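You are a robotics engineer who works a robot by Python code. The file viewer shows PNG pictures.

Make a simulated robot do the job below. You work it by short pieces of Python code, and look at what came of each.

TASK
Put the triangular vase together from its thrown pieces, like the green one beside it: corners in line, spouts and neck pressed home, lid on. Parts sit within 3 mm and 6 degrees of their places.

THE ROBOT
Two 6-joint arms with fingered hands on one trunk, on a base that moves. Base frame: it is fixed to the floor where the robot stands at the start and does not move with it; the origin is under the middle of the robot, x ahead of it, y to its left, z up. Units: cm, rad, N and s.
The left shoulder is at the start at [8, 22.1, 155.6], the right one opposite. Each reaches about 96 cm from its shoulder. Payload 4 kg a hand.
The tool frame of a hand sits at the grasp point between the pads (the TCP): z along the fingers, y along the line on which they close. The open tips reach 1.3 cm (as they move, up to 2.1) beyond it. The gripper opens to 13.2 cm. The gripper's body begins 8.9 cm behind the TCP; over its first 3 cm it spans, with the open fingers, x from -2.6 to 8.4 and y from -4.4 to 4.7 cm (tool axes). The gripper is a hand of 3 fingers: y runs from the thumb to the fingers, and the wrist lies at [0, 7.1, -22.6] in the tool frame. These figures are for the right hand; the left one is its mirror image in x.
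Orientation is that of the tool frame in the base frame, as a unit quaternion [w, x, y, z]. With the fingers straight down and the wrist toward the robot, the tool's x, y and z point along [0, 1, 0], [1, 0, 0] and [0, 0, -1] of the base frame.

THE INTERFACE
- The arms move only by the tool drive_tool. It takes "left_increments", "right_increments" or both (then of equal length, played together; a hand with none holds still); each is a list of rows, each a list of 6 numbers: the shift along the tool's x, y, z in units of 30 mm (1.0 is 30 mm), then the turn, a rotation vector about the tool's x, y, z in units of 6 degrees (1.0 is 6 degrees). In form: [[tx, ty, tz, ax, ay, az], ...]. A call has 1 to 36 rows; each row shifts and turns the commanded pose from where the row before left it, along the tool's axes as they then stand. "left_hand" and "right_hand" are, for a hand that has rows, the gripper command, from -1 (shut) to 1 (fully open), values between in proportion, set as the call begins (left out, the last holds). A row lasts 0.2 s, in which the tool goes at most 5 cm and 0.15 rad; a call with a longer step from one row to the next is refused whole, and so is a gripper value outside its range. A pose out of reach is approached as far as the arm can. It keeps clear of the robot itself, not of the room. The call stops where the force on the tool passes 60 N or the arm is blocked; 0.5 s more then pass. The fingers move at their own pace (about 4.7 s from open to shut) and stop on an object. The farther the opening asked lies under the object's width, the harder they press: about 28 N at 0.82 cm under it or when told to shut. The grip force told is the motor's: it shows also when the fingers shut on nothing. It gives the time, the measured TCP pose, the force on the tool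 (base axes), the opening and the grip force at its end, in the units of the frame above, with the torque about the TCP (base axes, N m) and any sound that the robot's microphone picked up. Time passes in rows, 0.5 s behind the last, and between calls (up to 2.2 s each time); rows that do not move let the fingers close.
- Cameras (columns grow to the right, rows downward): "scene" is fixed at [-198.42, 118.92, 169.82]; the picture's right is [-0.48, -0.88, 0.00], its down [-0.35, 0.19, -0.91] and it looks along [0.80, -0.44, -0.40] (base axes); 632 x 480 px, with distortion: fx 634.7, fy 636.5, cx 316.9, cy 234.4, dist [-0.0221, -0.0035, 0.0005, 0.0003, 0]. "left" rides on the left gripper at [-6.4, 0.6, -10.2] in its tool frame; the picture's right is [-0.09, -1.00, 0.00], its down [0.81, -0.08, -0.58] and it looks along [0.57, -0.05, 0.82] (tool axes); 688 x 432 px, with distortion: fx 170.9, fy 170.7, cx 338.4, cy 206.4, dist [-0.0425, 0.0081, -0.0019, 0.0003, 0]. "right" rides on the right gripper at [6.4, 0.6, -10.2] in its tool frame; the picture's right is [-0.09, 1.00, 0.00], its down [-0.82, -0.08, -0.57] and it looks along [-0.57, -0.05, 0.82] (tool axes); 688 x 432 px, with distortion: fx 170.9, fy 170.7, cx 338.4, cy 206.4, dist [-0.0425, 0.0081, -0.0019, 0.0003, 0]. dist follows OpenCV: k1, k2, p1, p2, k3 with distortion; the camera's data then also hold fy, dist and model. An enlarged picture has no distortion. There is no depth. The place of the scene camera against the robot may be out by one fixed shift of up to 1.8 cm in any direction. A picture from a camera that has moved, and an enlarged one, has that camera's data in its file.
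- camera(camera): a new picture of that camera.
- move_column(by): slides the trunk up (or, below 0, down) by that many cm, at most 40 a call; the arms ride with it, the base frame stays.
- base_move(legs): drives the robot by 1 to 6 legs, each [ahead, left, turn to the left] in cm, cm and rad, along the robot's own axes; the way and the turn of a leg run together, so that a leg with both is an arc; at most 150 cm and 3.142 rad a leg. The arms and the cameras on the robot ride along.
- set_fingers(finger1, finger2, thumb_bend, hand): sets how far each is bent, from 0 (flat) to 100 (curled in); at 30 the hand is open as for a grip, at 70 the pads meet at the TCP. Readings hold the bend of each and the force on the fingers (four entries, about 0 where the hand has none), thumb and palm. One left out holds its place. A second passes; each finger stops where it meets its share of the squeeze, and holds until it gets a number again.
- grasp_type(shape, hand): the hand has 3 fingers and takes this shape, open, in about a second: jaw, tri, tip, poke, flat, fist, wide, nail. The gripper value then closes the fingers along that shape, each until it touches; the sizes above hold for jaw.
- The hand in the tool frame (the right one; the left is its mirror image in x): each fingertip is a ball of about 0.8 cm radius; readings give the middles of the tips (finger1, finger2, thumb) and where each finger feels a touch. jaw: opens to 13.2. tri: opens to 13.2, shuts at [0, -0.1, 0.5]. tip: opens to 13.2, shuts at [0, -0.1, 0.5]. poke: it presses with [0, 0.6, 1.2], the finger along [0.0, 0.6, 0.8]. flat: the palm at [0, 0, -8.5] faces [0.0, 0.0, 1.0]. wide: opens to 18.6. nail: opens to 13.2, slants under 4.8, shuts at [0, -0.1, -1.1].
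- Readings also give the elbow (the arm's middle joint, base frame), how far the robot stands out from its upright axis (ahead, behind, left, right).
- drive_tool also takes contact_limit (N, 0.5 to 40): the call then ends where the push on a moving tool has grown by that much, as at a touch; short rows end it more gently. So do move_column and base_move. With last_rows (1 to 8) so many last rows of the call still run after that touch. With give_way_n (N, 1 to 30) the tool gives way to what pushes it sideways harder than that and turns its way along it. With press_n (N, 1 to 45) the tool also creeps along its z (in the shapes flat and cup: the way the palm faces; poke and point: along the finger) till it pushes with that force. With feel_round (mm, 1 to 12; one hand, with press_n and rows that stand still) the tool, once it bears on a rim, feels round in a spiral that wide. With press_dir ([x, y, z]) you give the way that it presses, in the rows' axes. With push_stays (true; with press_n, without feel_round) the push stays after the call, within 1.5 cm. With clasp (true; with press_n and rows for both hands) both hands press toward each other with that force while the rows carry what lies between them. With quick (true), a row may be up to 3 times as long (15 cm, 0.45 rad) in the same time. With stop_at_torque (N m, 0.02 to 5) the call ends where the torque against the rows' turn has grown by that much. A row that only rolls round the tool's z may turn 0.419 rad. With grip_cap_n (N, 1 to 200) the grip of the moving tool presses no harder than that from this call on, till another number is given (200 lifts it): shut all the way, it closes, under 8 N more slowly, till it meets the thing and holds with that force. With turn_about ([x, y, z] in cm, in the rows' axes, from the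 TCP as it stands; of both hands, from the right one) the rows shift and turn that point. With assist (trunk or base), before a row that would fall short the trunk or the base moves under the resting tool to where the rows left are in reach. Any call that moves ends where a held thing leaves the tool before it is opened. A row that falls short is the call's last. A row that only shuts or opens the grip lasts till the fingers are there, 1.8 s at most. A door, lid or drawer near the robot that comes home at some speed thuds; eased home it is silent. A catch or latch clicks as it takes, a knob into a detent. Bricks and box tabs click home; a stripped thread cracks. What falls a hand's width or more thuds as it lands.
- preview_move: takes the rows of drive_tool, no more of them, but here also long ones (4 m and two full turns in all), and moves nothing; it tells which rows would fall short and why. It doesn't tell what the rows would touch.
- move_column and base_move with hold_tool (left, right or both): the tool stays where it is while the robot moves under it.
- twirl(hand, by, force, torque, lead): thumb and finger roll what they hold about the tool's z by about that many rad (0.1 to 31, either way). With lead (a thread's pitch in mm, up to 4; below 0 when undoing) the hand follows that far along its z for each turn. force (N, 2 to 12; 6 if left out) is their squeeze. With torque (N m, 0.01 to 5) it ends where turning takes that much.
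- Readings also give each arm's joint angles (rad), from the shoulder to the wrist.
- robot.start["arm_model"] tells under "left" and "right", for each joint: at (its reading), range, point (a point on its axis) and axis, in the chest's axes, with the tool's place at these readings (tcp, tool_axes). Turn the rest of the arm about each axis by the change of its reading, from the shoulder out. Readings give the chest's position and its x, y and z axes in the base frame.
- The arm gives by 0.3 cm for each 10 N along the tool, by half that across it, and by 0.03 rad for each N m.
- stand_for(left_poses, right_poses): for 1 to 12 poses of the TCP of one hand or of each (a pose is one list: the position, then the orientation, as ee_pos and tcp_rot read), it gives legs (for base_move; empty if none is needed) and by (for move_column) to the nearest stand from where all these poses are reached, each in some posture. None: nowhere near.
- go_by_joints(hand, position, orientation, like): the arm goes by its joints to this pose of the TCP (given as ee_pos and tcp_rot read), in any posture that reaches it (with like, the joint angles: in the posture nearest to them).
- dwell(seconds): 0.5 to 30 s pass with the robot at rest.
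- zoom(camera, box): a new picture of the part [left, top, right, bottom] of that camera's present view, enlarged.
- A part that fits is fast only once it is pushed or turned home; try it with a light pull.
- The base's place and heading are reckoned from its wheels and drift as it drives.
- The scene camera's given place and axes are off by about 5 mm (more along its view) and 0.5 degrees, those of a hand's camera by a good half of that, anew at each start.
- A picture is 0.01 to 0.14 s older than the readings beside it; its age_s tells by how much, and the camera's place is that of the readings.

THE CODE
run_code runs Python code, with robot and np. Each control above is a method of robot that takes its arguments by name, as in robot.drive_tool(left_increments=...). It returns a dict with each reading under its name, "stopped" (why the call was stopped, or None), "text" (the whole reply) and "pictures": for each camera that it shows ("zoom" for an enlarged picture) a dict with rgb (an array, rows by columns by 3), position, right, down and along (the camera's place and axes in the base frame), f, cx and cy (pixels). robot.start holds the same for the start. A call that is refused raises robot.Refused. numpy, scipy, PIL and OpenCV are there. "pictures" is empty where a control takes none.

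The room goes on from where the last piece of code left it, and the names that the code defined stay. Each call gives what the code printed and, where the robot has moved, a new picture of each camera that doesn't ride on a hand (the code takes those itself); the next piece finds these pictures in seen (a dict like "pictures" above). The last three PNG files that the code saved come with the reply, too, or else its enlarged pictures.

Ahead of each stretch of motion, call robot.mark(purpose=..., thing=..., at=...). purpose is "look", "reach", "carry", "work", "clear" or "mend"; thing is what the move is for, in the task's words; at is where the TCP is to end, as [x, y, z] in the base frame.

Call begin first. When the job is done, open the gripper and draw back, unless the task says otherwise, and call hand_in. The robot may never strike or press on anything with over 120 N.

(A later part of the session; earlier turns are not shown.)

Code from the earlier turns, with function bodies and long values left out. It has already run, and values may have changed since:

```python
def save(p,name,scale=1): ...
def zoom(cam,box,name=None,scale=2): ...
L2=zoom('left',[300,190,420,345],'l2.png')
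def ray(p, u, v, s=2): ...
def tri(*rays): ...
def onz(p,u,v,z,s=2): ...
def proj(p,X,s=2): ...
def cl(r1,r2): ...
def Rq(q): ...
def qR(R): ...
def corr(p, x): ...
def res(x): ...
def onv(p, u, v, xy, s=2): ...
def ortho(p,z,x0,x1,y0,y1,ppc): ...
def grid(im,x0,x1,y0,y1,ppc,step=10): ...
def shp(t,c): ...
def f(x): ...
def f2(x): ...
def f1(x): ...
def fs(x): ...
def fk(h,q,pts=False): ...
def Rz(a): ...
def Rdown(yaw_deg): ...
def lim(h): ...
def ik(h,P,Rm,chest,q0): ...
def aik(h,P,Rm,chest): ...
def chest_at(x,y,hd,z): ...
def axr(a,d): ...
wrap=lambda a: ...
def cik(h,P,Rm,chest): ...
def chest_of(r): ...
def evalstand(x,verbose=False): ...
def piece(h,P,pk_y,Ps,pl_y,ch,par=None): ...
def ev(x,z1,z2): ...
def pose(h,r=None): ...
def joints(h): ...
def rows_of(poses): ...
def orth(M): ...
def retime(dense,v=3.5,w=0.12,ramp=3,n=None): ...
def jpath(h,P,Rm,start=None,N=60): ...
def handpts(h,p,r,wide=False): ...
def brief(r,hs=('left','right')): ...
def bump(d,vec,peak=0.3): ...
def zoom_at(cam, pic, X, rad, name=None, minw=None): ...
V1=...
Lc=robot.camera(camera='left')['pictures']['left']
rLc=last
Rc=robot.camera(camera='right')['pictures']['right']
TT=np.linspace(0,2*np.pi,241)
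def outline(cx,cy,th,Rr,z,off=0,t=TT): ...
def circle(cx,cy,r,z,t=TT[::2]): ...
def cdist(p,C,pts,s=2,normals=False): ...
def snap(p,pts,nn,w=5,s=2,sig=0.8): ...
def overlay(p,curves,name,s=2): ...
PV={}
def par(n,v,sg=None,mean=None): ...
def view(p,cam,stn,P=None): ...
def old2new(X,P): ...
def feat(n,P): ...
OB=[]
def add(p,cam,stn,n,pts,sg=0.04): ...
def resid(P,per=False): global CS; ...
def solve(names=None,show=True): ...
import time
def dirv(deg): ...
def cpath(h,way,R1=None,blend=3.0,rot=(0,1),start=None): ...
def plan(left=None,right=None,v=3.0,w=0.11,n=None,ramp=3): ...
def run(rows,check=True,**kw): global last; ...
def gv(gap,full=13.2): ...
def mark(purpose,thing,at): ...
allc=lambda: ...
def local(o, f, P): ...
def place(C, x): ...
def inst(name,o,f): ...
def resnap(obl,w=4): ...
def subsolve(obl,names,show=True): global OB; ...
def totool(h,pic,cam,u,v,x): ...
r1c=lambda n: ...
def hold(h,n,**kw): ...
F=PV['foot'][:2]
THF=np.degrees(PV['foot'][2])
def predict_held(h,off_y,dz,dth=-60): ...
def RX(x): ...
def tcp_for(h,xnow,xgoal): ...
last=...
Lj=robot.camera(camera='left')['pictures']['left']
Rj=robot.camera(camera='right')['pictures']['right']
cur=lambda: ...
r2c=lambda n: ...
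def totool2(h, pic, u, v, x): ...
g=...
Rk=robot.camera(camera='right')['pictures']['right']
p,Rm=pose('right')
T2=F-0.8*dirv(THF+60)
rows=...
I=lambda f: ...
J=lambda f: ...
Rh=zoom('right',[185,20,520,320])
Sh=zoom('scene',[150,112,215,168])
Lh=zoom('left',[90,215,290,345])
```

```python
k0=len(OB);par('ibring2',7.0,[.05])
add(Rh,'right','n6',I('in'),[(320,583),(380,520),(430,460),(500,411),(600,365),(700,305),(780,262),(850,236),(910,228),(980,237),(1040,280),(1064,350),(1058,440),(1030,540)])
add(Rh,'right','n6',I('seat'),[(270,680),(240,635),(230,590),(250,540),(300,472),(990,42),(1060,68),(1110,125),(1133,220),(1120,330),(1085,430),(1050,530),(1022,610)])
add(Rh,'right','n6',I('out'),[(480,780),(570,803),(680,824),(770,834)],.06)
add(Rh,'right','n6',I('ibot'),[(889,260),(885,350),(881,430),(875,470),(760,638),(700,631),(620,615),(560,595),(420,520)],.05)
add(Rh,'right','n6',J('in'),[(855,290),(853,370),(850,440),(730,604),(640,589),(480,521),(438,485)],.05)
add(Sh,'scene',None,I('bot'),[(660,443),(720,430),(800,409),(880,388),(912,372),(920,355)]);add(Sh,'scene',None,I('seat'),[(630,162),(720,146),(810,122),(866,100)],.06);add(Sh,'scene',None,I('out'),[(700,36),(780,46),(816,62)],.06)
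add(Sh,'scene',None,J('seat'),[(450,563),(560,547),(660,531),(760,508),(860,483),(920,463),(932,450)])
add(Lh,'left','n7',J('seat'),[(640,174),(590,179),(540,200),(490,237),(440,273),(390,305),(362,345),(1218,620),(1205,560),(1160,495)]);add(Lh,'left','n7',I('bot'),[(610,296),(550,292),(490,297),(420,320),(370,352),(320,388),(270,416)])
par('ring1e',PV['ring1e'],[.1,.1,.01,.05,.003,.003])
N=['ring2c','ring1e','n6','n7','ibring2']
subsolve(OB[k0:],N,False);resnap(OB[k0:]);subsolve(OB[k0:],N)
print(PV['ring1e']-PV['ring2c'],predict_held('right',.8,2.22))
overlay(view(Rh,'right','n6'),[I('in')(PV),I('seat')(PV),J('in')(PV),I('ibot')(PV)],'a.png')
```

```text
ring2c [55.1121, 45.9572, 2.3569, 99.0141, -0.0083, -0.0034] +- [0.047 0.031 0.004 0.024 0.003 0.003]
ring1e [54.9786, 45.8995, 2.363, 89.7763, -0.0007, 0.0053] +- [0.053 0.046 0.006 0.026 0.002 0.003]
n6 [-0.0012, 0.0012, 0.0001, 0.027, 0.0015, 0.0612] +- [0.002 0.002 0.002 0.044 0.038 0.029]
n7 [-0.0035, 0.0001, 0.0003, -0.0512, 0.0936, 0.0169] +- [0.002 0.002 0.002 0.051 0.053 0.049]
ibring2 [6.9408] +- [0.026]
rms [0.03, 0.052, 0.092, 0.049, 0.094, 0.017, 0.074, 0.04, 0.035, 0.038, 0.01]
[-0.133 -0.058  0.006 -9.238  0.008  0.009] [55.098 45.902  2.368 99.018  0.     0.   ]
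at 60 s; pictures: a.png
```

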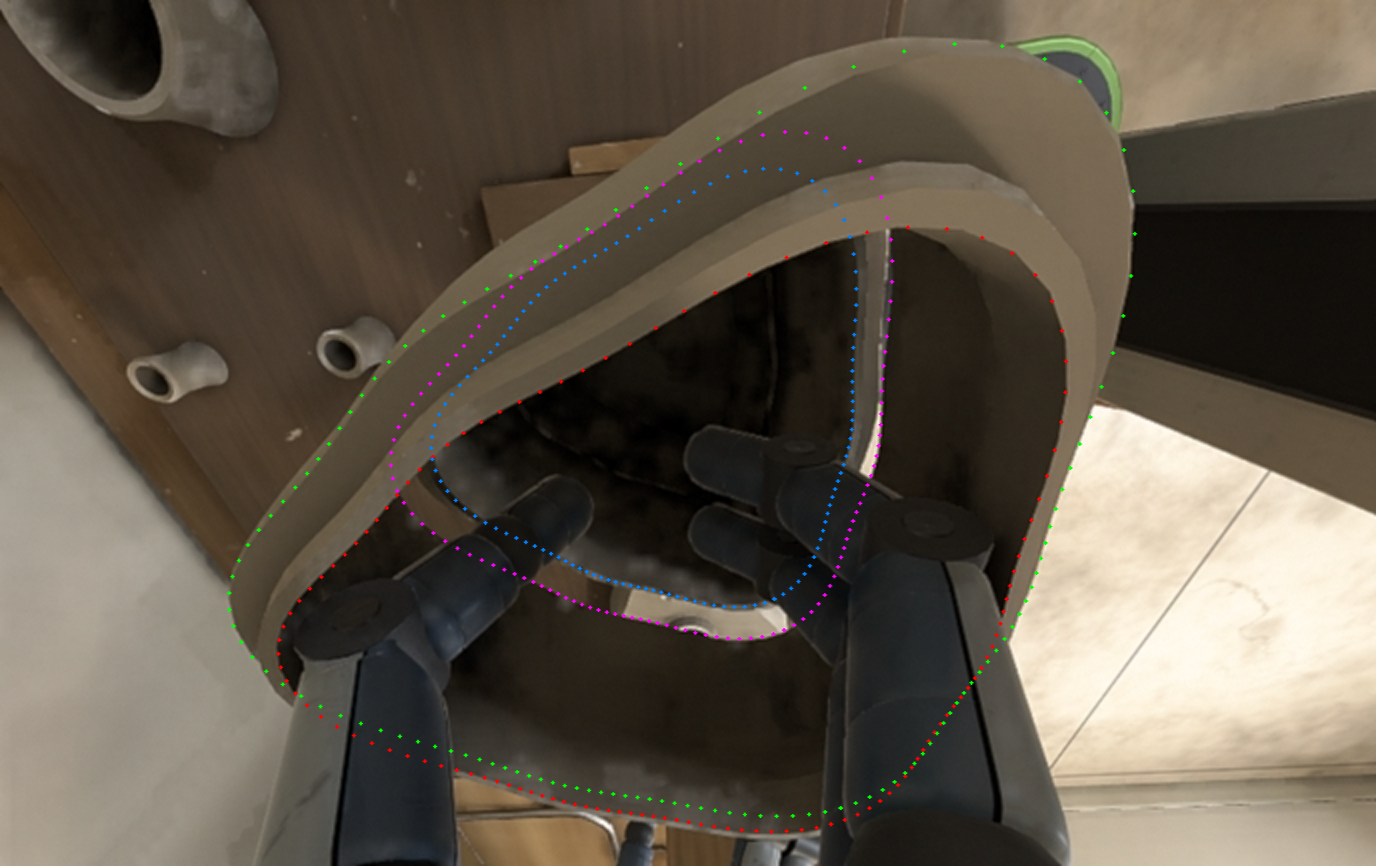

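```python
ZS2=96.87
P_,R_=tcp_for('right',PV['ring2c'],[55.02,45.92,2.364,ZS2+1.1,0,0])
run(plan(right=cpath('right',[P_,P_+[0,0,-1.45]],R_,rot=(0,.4),blend=.3),n=8,ramp=1),contact_limit=9)
print('expected z',P_[2]-1.1)
Sh=zoom('scene',[160,112,215,160],'b.png');Lh=zoom('left',[90,215,290,345],'c.png')
```

```text
right 8 rows; min margin 0.38 max joint step 0.01
t 62.2 stopped None
  right [55.69 46.07 99.13] yaw 196.10 z [ 0.002  0.003 -1.   ] F [-0.1, -1.5, 5.1] T [-0.12, 0.11, 0.02] gap 2.56 grip 0.1 
     q [-0.536 -0.112  2.066 -0.361 -1.349 -2.602] tips [[1.2, 2.1, 0.55], [-1.2, 2.1, 0.5], [0.07, -2.11, 0.43]] ff [34.0, 25.7, 0.0, 0.0, 61.0, 0.0]
  extra {'right_touch': [[1.31, 5.58, -4.26], [-1.23, 5.56, -4.17], [0.2, -5.97, -4.32]], "right joints allow a turn about the tool's z of": [1.047, -0.349]}
expected z 99.09477172883756
at 62 s; pictures: scene, b.png, c.png
```

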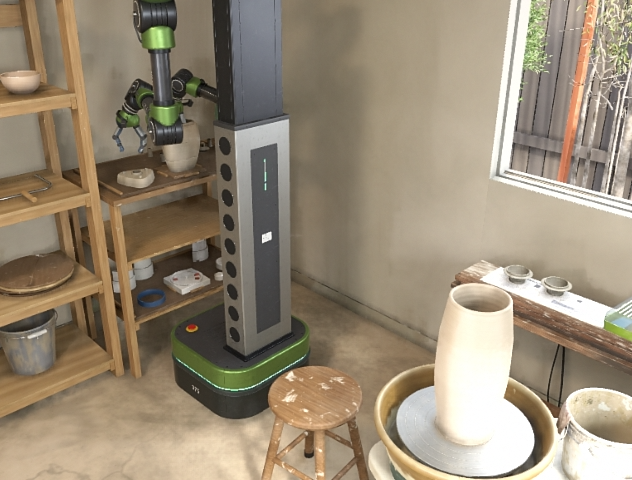

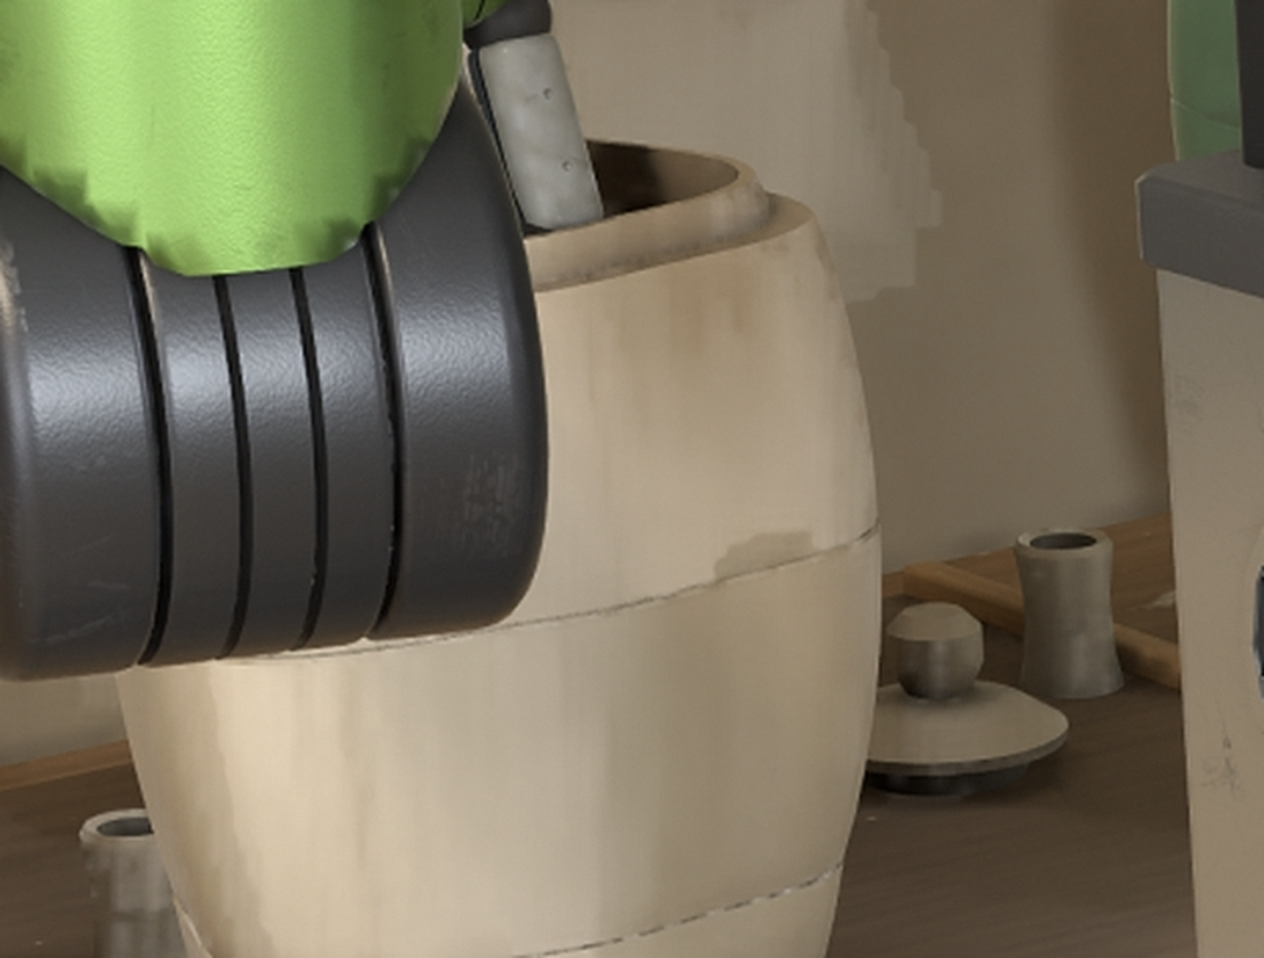

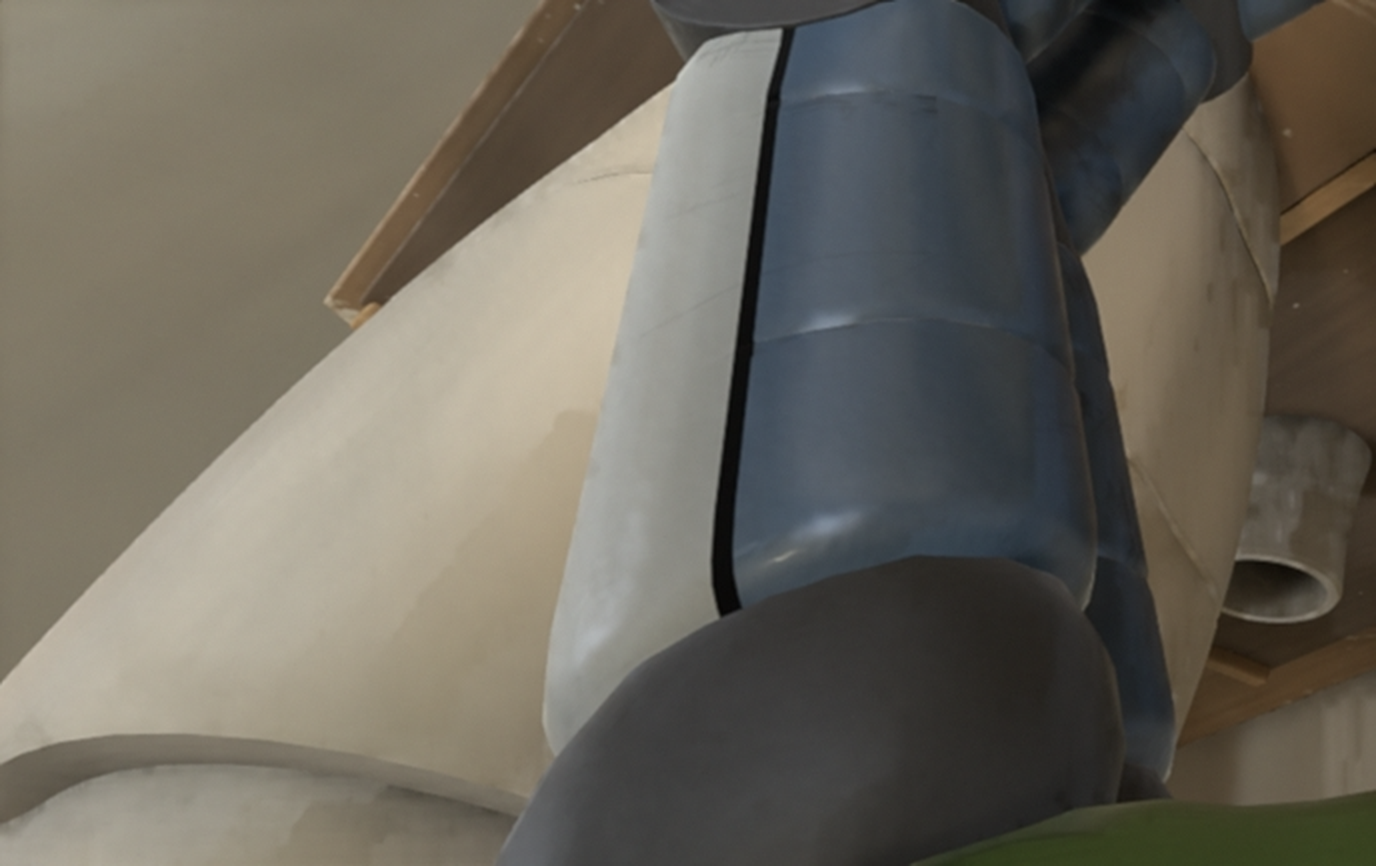

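```python
p,Rm=pose('right');W2=np.array([63.5,27,108.0])
mark('clear','upper ring of the vase',W2)
hold('right',1,right_hand=gv(1.25,18.6))
y3=np.degrees(PV['shd'][2])+60;G3=PV['shd'][:2]+3.65*dirv(y3)
if max(last['right_finger forces'])<1 and last['right_finger_gap']<1.9:
    run(plan(right=cpath('right',[[p[0],p[1],108.5],W2],Rdown(196),blend=3,rot=(.3,1)),left=cpath('left',[np.r_[G3,92],np.r_[G3,90.3]],Rdown(y3),blend=2)),left_hand=gv(5.1,18.6))
par('ring2e',[55.02,45.92,2.364,ZS2,0,0],[.1,.1,.01,.05,.002,.002]);K=lambda f:inst('ring2e','ring2',f)
Lj=zoom('left',[215,50,465,265]);Rj=zoom('right',[260,215,430,335])
shc=lambda:[feat('shd.'+f,PV) for f in ('top','bot','cin','p0','p1','p2')]
overlay(view(Lj,'left',None),shc(),'a.png');overlay(view(Rj,'right',None),[K(f)(PV) for f in ('in','seat','bot')],'c.png')
```

```text
t 63.5 stopped None
  right [55.67 46.16 98.77] yaw 195.94 z [ 0.002  0.006 -1.   ] F [-0.1, -1.2, -0.2] T [-0.02, 0.02, -0.01] gap 1.3 grip 0.1 
     q [-0.536 -0.115  2.061 -0.363 -1.34  -2.597] tips [[1.23, 1.26, 0.48], [-1.23, 1.33, 0.41], [-0.03, -1.42, 0.25]] ff [0.0, 0.0, 0.1, 0.0, 0.1, 0.0]
  extra {'left_mean force': [0.02, 0.08, 0.03], 'right_mean force': [-0.29, -0.39, 1.48], "right joints allow a turn about the tool's z of": [1.047, -0.349]}
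left 13 rows; min margin 0.48 max joint step 0.03
right 13 rows; min margin -0.13 max joint step 6.23
right hand would fall short: row 9, 10, 11, 12, 13 (row 9: joint 6 at its end (1 is at the shoulder); short by 0.5 cm and 0.0 rad; no clear posture reaches the last pose from here; it does with the base 10.0 cm ahead and 0.0 to the left; it does with the tool turned by [0.244, 0.07, 0.0] rad about the base axes; with assist the robot looks for a place from which the rows are in reach)
left fingertips at the last pose, as now bent (base frame): [[44.3, 59.5, 89.7], [46.4, 58.3, 89.8], [49.0, 65.4, 89.9]]
right fingertips at the last pose, as now bent (base frame): [[62.7, 25.4, 107.5], [62.0, 27.7, 107.6], [65.0, 27.3, 107.7]]
Traceback (most recent call last):
  File "code46", line 7, in <module>
    run(plan(right=cpath('right',[[p[0],p[1],108.5],W2],Rdown(196),blend=3,rot=(.3,1)),left=cpath('left',[np.r_[G3,92],np.r_[G3,90.3]],Rdown(y3),blend=2)),left_hand=gv(5.1,18.6))
    ~~~^^^^^^^^^^^^^^^^^^^^^^^^^^^^^^^^^^^^^^^^^^^^^^^^^^^^^^^^^^^^^^^^^^^^^^^^^^^^^^^^^^^^^^^^^^^^^^^^^^^^^^^^^^^^^^^^^^^^^^^^^^^^^^^^^^^^^^^^^^^^^^^^^^^^^^^^^^^^^^^^^^^^^^^^^^^
  File "code25", line 28, in run
    if not t.startswith('every row'): print(t);raise RuntimeError('not in reach')
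                                               ^^^^^^^^^^^^^^^^^^^^^^^^^^^^^^^^^^
RuntimeError: not in reach
at 63 s; pictures: scene
```

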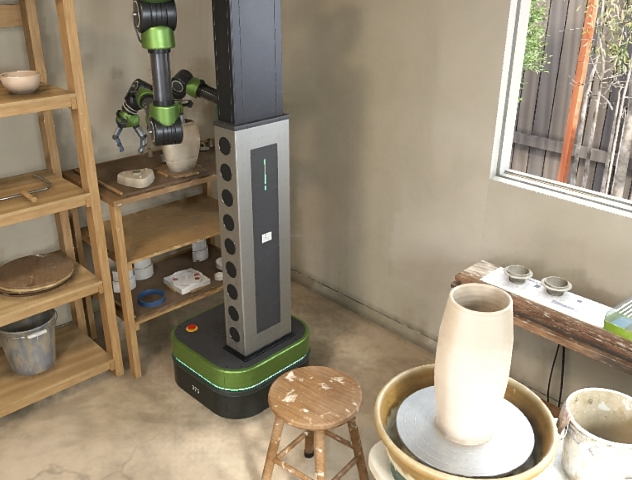

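```python
p,Rm=pose('right');W2=np.array([59,28,107.0])
mark('clear','upper ring of the vase',W2)
run(plan(right=cpath('right',[[p[0],p[1],108.7],W2],Rdown(183),blend=3,rot=(.3,1)),left=cpath('left',[np.r_[G3,92],np.r_[G3,90.3]],Rdown(y3),blend=2)),left_hand=gv(5.1,18.6))
par('ring2e',[55.02,45.92,2.364,ZS2,0,0],[.1,.1,.01,.05,.002,.002]);K=lambda f:inst('ring2e','ring2',f)
Lj=zoom('left',[215,50,465,265]);Rj=zoom('right',[270,215,450,335])
shc=lambda:[feat('shd.'+f,PV) for f in ('top','bot','cin','p0','p1','p2')]
overlay(view(Lj,'left',None),shc(),'a.png');overlay(view(Rj,'right',None),[K(f)(PV) for f in ('in','seat','bot')],'c.png')
```

```text
left 13 rows; min margin 0.48 max joint step 0.03
right 13 rows; min margin 0.08 max joint step 0.09
t 66.8 stopped None
  left [47.11 62.18 90.21] yaw 240.82 z [-0.001  0.004 -1.   ] F [0.1, -0.6, 0.9] T [0.02, 0.03, 0.01] gap 5.16 grip 0.1 
     q [-0.496 -0.201  1.89  -0.661 -1.456 -1.901] tips [[-1.15, 3.29, 0.48], [1.19, 3.33, 0.54], [0.02, -3.34, 0.39]] ff [0.0, 0.1, 0.0, 0.1, 0.0, 0.0]
  right [ 59.21  28.   106.95] yaw 183.32 z [-0.004 -0.004 -1.   ] F [0.2, 0.5, -0.1] T [0.0, 0.0, -0.03] gap 1.23 grip 0.0 
     q [-0.003 -0.197  2.4   -0.169 -1.525 -2.932] tips [[1.17, 1.45, 0.46], [-1.19, 1.39, 0.46], [0.03, -1.47, 0.4]] ff [0.1, 0.0, 0.1, 0.0, 0.0, 0.1]
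  extra {"left joints allow a turn about the tool's z of": [0.873, -0.873], "right joints allow a turn about the tool's z of": [1.047, 0.0]}
at 67 s; pictures: scene, a.png, c.png
```

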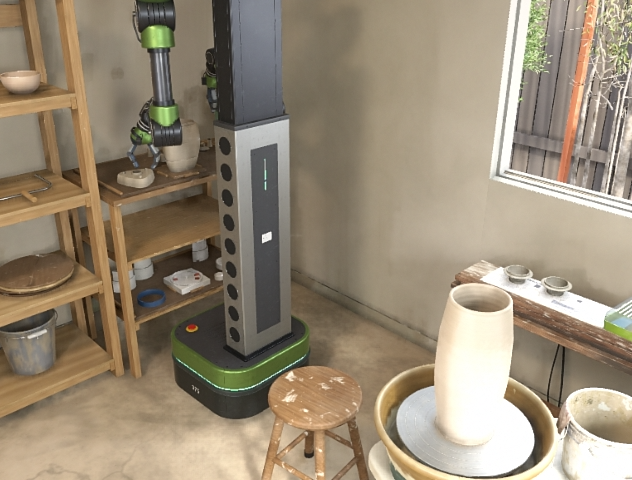

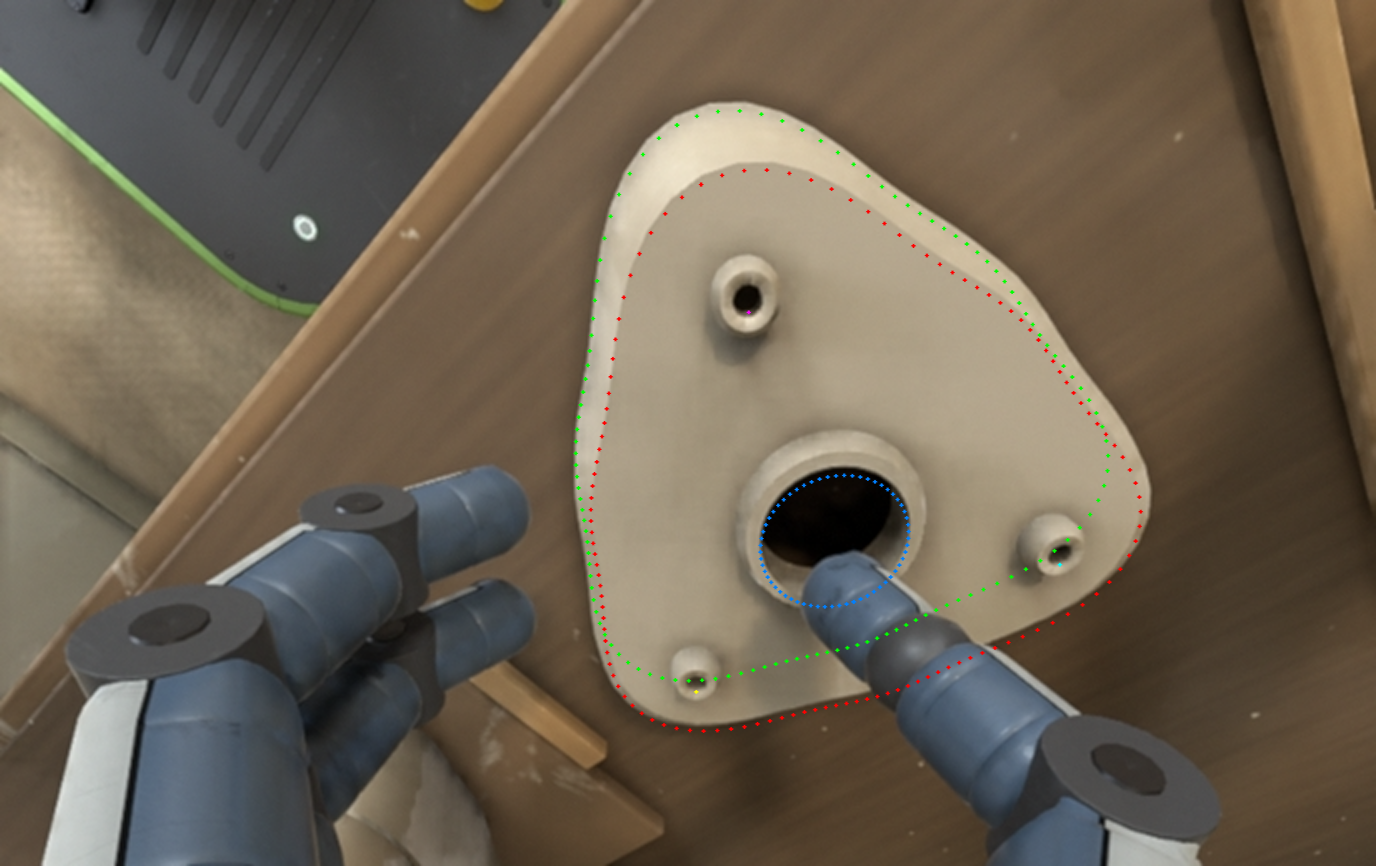

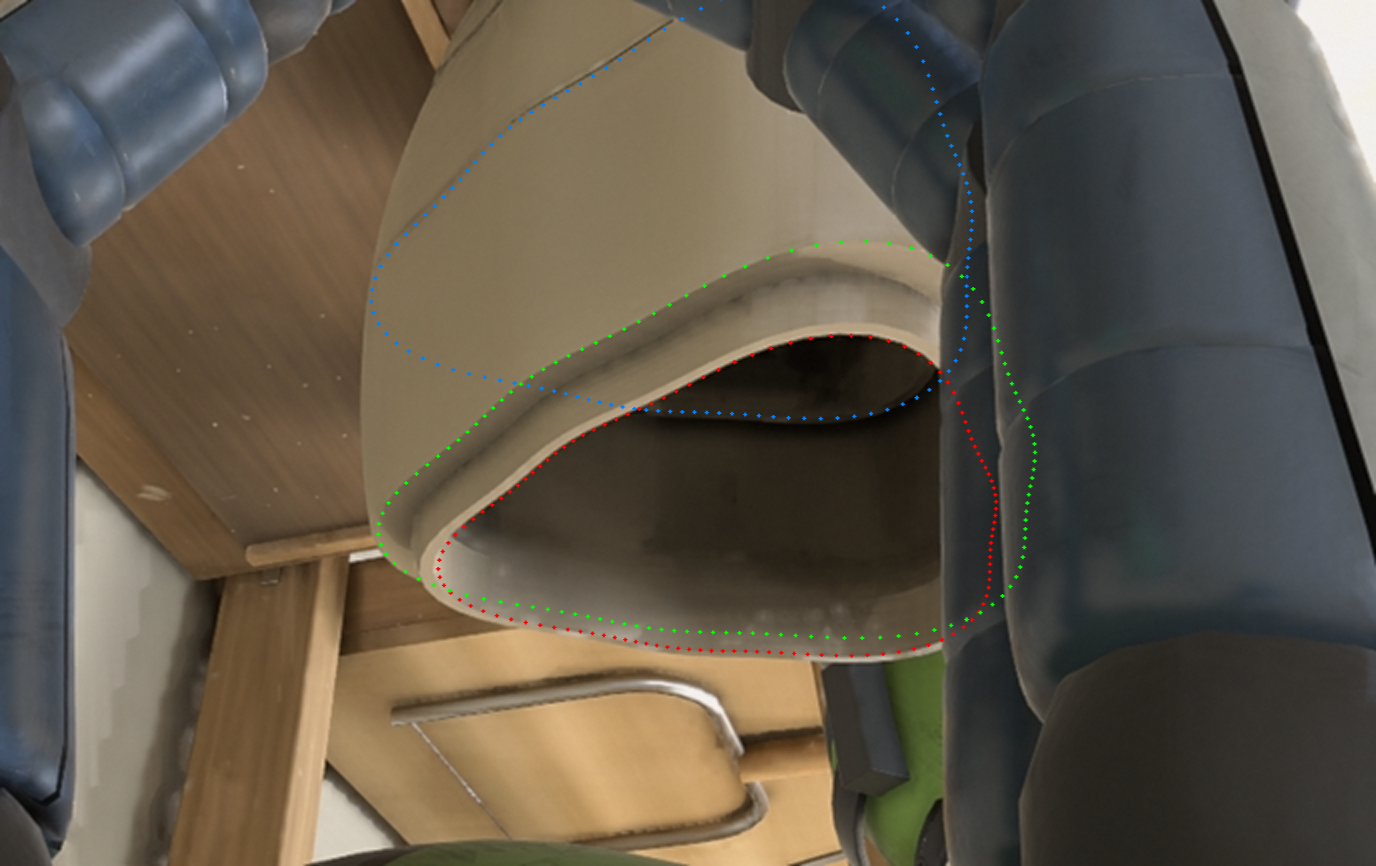

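```python
MOUNT={}
for h,ref in (('left',Lc),('right',Rc)):
    P,Rm=pose(h,rLc);MOUNT[h]=dict(position=Rm.T@(ref['position']-P),**{k:Rm.T@ref[k] for k in ('right','down','along')})
    print(h,MOUNT[h]);P,Rm=pose(h);ref=Lj if h=='left' else Rj;print(Rm.T@(ref['position']-P),Rm.T@ref['along'])
def intool(pic,h): return {**pic,**MOUNT[h]}
par('rtip',[0.8,0.85],[.05,.05])
def ballsil(h,c,k):
    c=np.array(c,float)
    def fn(P):
        o=corr(MOUNT[h],P[h])['position'];d=c-o;D=np.linalg.norm(d);d=d/D;r=P['rtip'][k]
        a=np.cross(d,[0,1,0.01]);a/=np.linalg.norm(a);b=np.cross(d,a);t=TT[::3]
        return c+r/np.sqrt(1-(r/D)**2)*(np.outer(np.cos(t),a)+np.outer(np.sin(t),b))
    return fn
k0=len(OB)
for pic,h,L_ in [(Lj,'left',[((-1.2,3.31,.5),0,[(500,468),(515,478),(529,508),(520,540),(500,553)]),((1.2,3.31,.5),0,[(505,580),(522,590),(536,620),(528,647)]),((0,-3.38,.4),1,[(840,553),(820,564),(803,595),(808,622)])]),
  (Rh,'right',[((1.2,2.05,.5),0,[(700,430),(690,440),(684,465),(693,486)]),((-1.2,2.05,.5),0,[(705,508),(693,519),(689,540),(700,560)]),((0,-2.17,.4),1,[(568,477),(583,486),(594,510),(586,535)])]),
  (V1['R_BC'],'right',[((0,-7.5,.4),1,[(135,298),(175,308),(203,340)]),((1.2,7.4,.5),0,[(1215,138),(1185,148),(1153,180),(1146,215)]),((-1.2,7.4,.5),0,[(1165,296),(1135,308),(1113,340)])]),
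  (L2,'left',[((0,-7.5,.4),1,[(1085,4),(1045,14),(1018,45)])])]:
    q=intool(pic,h)
    for c,k,pts in L_: add(q,h,None,ballsil(h,c,k),pts,0.06)
add(Lj,'left','n8','shd.cin',[(845,467),(800,480),(768,512),(762,550),(780,585),(885,478),(909,515),(900,555)])
add(Lj,'left','n8','shd.top',[(765,162),(710,173),(665,208),(830,181),(900,228),(1150,500),(1135,555),(1085,598),(1010,632),(850,697),(760,716),(690,724),(635,703),(1130,445)])
add(Lj,'left','n8','shd.bot',[(730,101),(675,115),(630,165),(603,240),(588,340),(575,450),(800,119),(880,174),(980,246),(1040,310)])
for f,uv in (('p0',(747,303)),('p1',(695,682)),('p2',(1061,555))): add(Lj,'left','n8','shd.'+f,uv)
add(Rj,'right','n9',K('in'),[(930,364),(890,341),(840,335),(770,349),(700,381),(630,410),(560,452),(490,507),(445,548),(438,580)]);add(Rj,'right','n9',K('out'),[(428,588),(470,615),(560,634),(660,652),(780,659),(880,660),(930,652)],.05)
resnap(OB[k0:])
t0=time.time();solve(show=['scene','left','right','foot','shd','gshd','zb','A','B','C','neck','lid','glid','ring2e','ring1e','rtip','hsp','hneck','rcol','gring2']+['n%d'%i for i in range(10)]);print(time.time()-t0)
print([round(float(np.sqrt((r**2).mean())),3) for r in resid(PV,True)[k0:]])
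```

```text
left {'position': array([ -6.487,   0.654, -10.232]), 'right': array([-0.091, -0.996, -0.001]), 'down': array([ 0.816, -0.074, -0.573]), 'along': array([ 0.571, -0.053,  0.82 ])}
[ -6.458   0.475 -10.203] [ 0.573 -0.051  0.818]
right {'position': array([  6.394,   0.637, -10.219]), 'right': array([-0.091,  0.996,  0.001]), 'down': array([-0.815, -0.074, -0.575]), 'along': array([-0.573, -0.054,  0.818])}
[  6.429   0.636 -10.201] [-0.572 -0.054  0.819]
scene [0.0015, -0.0071, -0.0102, 2.0685, 1.8501, 2.0496] +- [0.001 0.002 0.001 0.432 0.198 0.383]
left [-0.0053, -0.0015, 0.0009, 0.3109, 0.0633, -0.2036] +- [0.001 0.001 0.002 0.037 0.028 0.047]
right [-0.0022, 0.002, -0.0049, 0.1563, 0.0058, -0.2173] +- [0.001 0.002 0.002 0.035 0.027 0.042]
foot [55.1221, 45.9459, 2.3697] +- [0.04  0.03  0.003]
shd [48.8995, 65.4033, 3.1562] +- [0.047 0.039 0.002]
zb [83.3841] +- [0.036]
gring2 [5.7053, 5.995, 7.4033, 6.9258, 6.4944, 7.7013] +- [0.012 0.026 0.021 0.015 0.021 0.017]
gshd [6.127, 3.3565, 7.0025, 5.187, 4.1249, 4.1136] +- [0.012 0.02  0.015 0.014 0.022 0.022]
A [84.4797, 22.5521] +- [0.084 0.071]
B [81.2683, 51.9613] +- [0.062 0.052]
C [71.2622, 48.7504] +- [0.052 0.041]
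neck [76.6708, 37.7901] +- [0.055 0.049]
hsp [3.4849] +- [0.022]
hneck [5.3516] +- [0.025]
lid [78.7486, 27.7248] +- [0.066 0.058]
glid [2.9485, 1.0589, 3.8594] +- [0.01  0.031 0.061]
rcol [1.6287] +- [0.008]
n0 [-0.0019, 0.0002, -0.0004, -0.0516, -0.0608, 0.037] +- [0.002 0.001 0.001 0.044 0.048 0.038]
n1 [-0.0002, 0.0007, 0.0001, -0.0053, 0.017, -0.0192] +- [0.001 0.002 0.002 0.042 0.038 0.036]
n2 [0.0007, 0.0016, 0.0013, 0.0932, 0.0666, -0.0003] +- [0.002 0.002 0.002 0.054 0.051 0.042]
n3 [0.0021, -0.0003, -0.0011, 0.0379, -0.074, -0.0578] +- [0.002 0.002 0.002 0.043 0.042 0.039]
n4 [0.0018, -0.0004, -0.0003, 0.0096, -0.0334, -0.0002] +- [0.002 0.002 0.002 0.05  0.048 0.047]
ring1e [55.0006, 45.9253, 2.3636, 89.7222, -0.0008, 0.0046] +- [0.055 0.051 0.006 0.035 0.002 0.003]
n5 [-0.0014, -0.0007, -0.0005, -0.0002, 0.0205, -0.0295] +- [0.002 0.002 0.002 0.06  0.055 0.048]
n6 [-0.0008, 0.0011, 0.0004, 0.0183, -0.0251, 0.0206] +- [0.002 0.002 0.002 0.047 0.043 0.041]
n7 [-0.0028, -0.0004, 0.0015, -0.0854, 0.0275, 0.0032] +- [0.002 0.002 0.002 0.063 0.048 0.051]
ring2e [55.0251, 45.8834, 2.3665, 96.8793, 0.0006, -0.0006] +- [0.069 0.077 0.007 0.046 0.002 0.002]
rtip [0.7674, 0.8843] +- [0.019 0.022]
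n8 [-0.0021, -0.0037, 0.0007, -0.0345, 0.0467, -0.0028] +- [0.002 0.002 0.002 0.045 0.044 0.039]
n9 [0.0007, 0.0004, 0.0004, 0.0023, 0.003, 0.0185] +- [0.002 0.002 0.002 0.054 0.052 0.057]
76.00165629386902
[0.07, 0.075, 0.056, 0.067, 0.051, 0.038, 0.033, 0.051, 0.032, 0.026, 0.008, 0.075, 0.08, 0.003, 0.069, 0.012, 0.03, 0.007]
at 67 s; pictures: none, as the robot has not moved
```

```python
MOUNT['left']['position'][:]=[-6.43,0.6,-10.21];MOUNT['right']['position'][:]=[6.43,0.6,-10.21]
y3=np.degrees(PV['shd'][2])+60;G3=PV['shd'][:2]+3.6*dirv(y3)
mark('reach','shoulder of the vase',np.r_[G3,86.5])
run(plan(left=cpath('left',[np.r_[G3,89.2],np.r_[G3,86.5]],Rdown(y3),rot=(0,.3),blend=.5),n=7,ramp=2),contact_limit=6)
print(last.get('left_touch'))
if last['stopped'] is None and max(last['left_finger forces'])<3:
    hold('left',3,left_hand=gv(2.6,18.6))
Lj=zoom('left',[215,50,475,275]);overlay(view(Lj,'left',None),shc(),'a.png');Sh=zoom('scene',[108,148,170,196],'b.png')
```

```text
left 7 rows; min margin 0.56 max joint step 0.02
t 69.0 stopped None
  left [47.3  62.23 86.58] yaw 240.82 z [-0.001  0.004 -1.   ] F [1.4, 0.8, -0.5] T [0.02, -0.02, -0.02] gap 5.16 grip 0.1 
     q [-0.492 -0.195  1.777 -0.672 -1.368 -1.836] tips [[-1.15, 3.29, 0.48], [1.19, 3.33, 0.54], [0.02, -3.34, 0.39]] ff [0.1, 0.0, 0.0, 0.0, 0.1, 0.1]
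  extra {"left joints allow a turn about the tool's z of": [0.873, -1.047]}
None
t 70.1 stopped None
  left [47.22 62.16 86.56] yaw 240.93 z [ 0.001 -0.004 -1.   ] F [1.3, 1.7, -0.6] T [-0.1, 0.04, -0.01] gap 3.85 grip 28.2 
     q [-0.489 -0.199  1.78  -0.665 -1.363 -1.836] tips [[-1.19, 2.5, 0.48], [1.22, 2.57, 0.59], [-0.04, -2.5, 0.32]] ff [12.5, 12.4, 0.0, 0.0, 26.5, 0.0]
  extra {'left_mean force': [-0.18, 0.0, 0.36], 'left_touch': [[-1.08, 2.19, 0.65], [1.1, 2.14, 0.53], [-0.08, -1.98, 0.27]], 'right_mean force': [0.05, -0.01, 0.08], "left joints allow a turn about the tool's z of": [0.873, -1.047]}
at 70 s; pictures: scene, a.png, b.png
```

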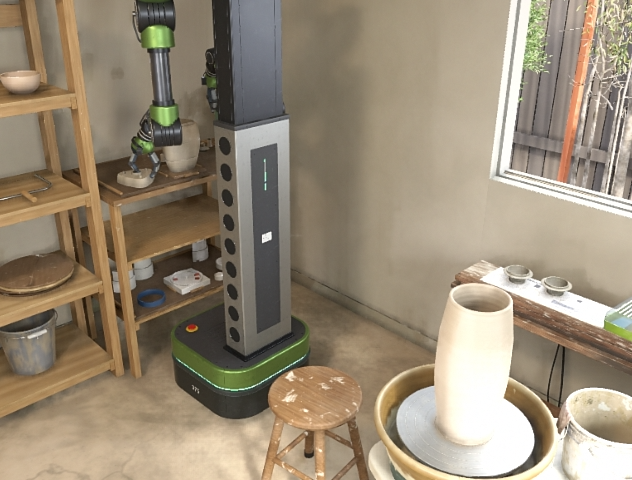

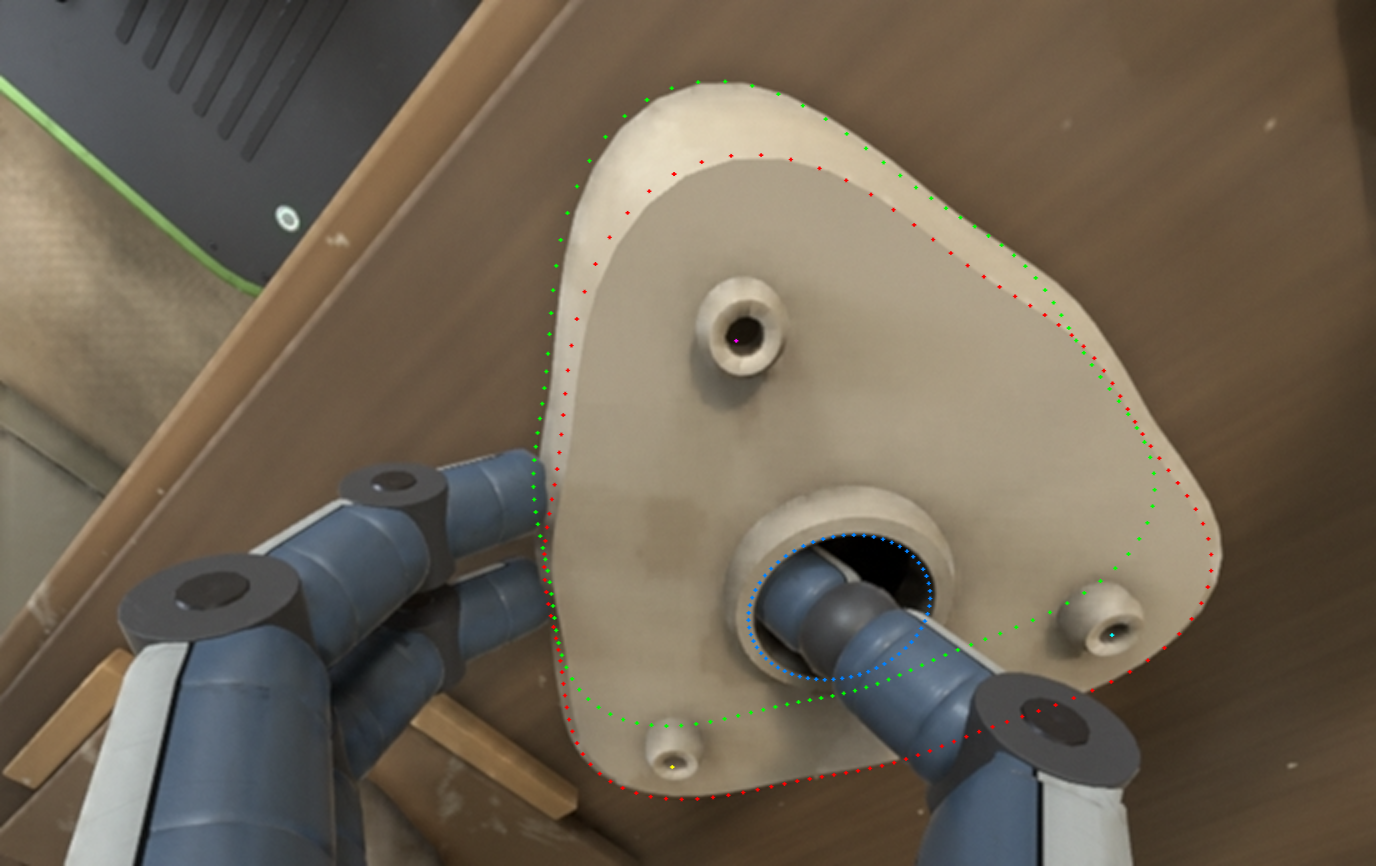

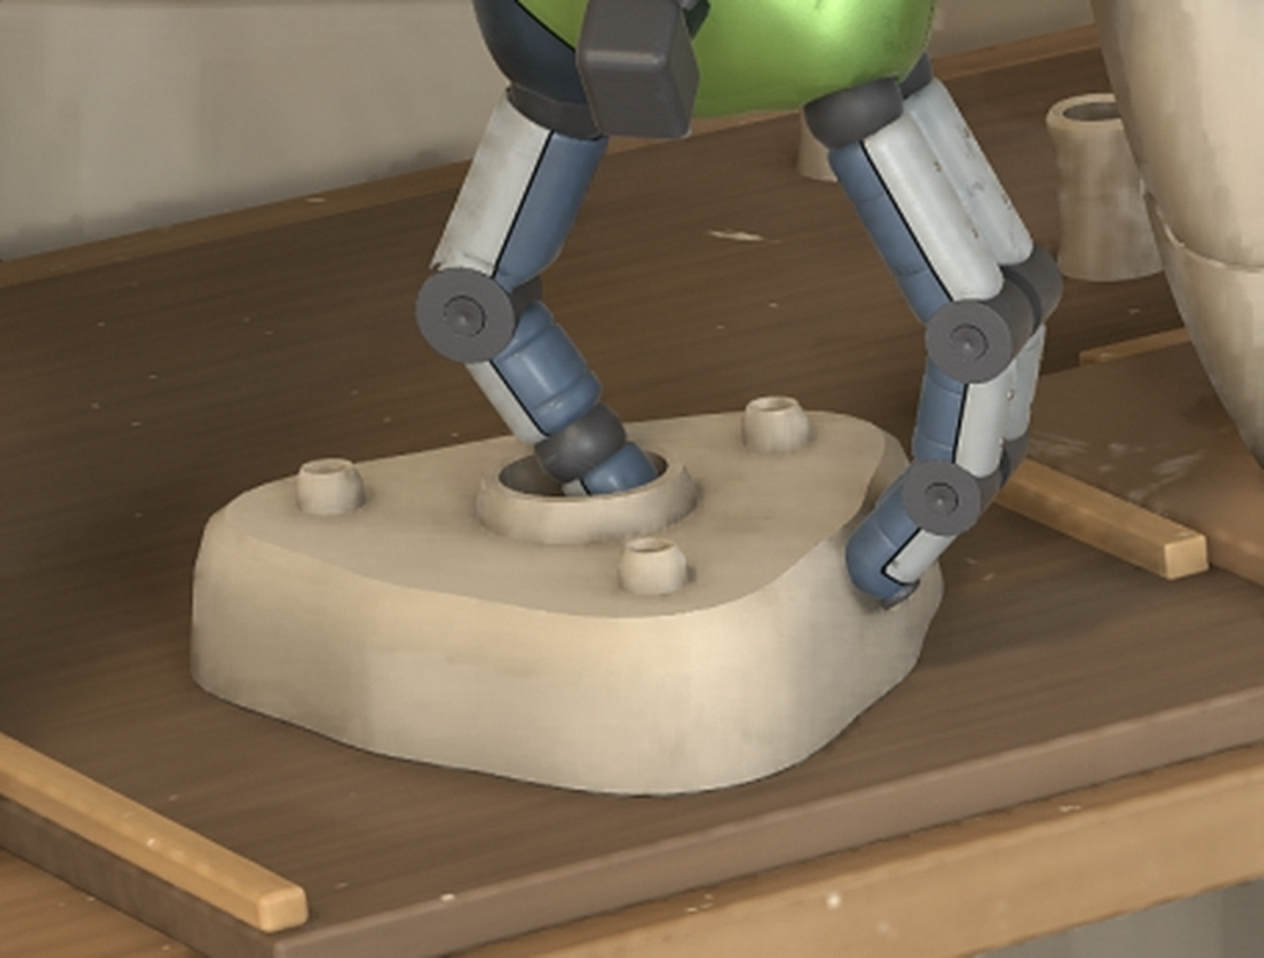

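```python
F=PV['ring2e'][:2].copy();THF=np.degrees(PV['ring2e'][2]);T3=F+3.7*dirv(THF+60)
mark('carry','shoulder of the vase',np.r_[T3,106.5])
p,Rm=pose('left');run(plan(left=cpath('left',[p+[0,0,2.0]]),n=6))
par('shdc',predict_held('left',-3.7,3.17));I=lambda f:inst('shdc','shd',f)
shi=lambda n:[inst(n,'shd',f)(PV) for f in ('top','bot','cin','p0','p1','p2')]
Lj=zoom('left',[215,50,475,275]);overlay(view(Lj,'left',None),shi('shdc'),'a.png');Sh=zoom('scene',[108,148,170,196]);overlay(view(Sh,'scene',None),shi('shdc'),'b.png')
```

```text
left 6 rows; min margin 0.60 max joint step 0.02
t 71.9 stopped None
  left [47.2  62.32 88.58] yaw 240.93 z [ 0.002 -0.007 -1.   ] F [-0.6, -0.6, -2.8] T [-0.11, 0.06, -0.01] gap 3.79 grip 27.5 
     q [-0.487 -0.204  1.847 -0.656 -1.408 -1.874] tips [[-1.19, 2.5, 0.48], [1.22, 2.57, 0.59], [-0.04, -2.5, 0.32]] ff [12.5, 12.3, 0.0, 0.0, 25.9, 0.1]
  extra {'left_touch': [[-1.12, 2.01, 0.59], [1.07, 2.04, 0.62], [0.09, -2.0, 0.23]], "left joints allow a turn about the tool's z of": [0.873, -0.873]}
at 72 s; pictures: scene, a.png, b.png
```

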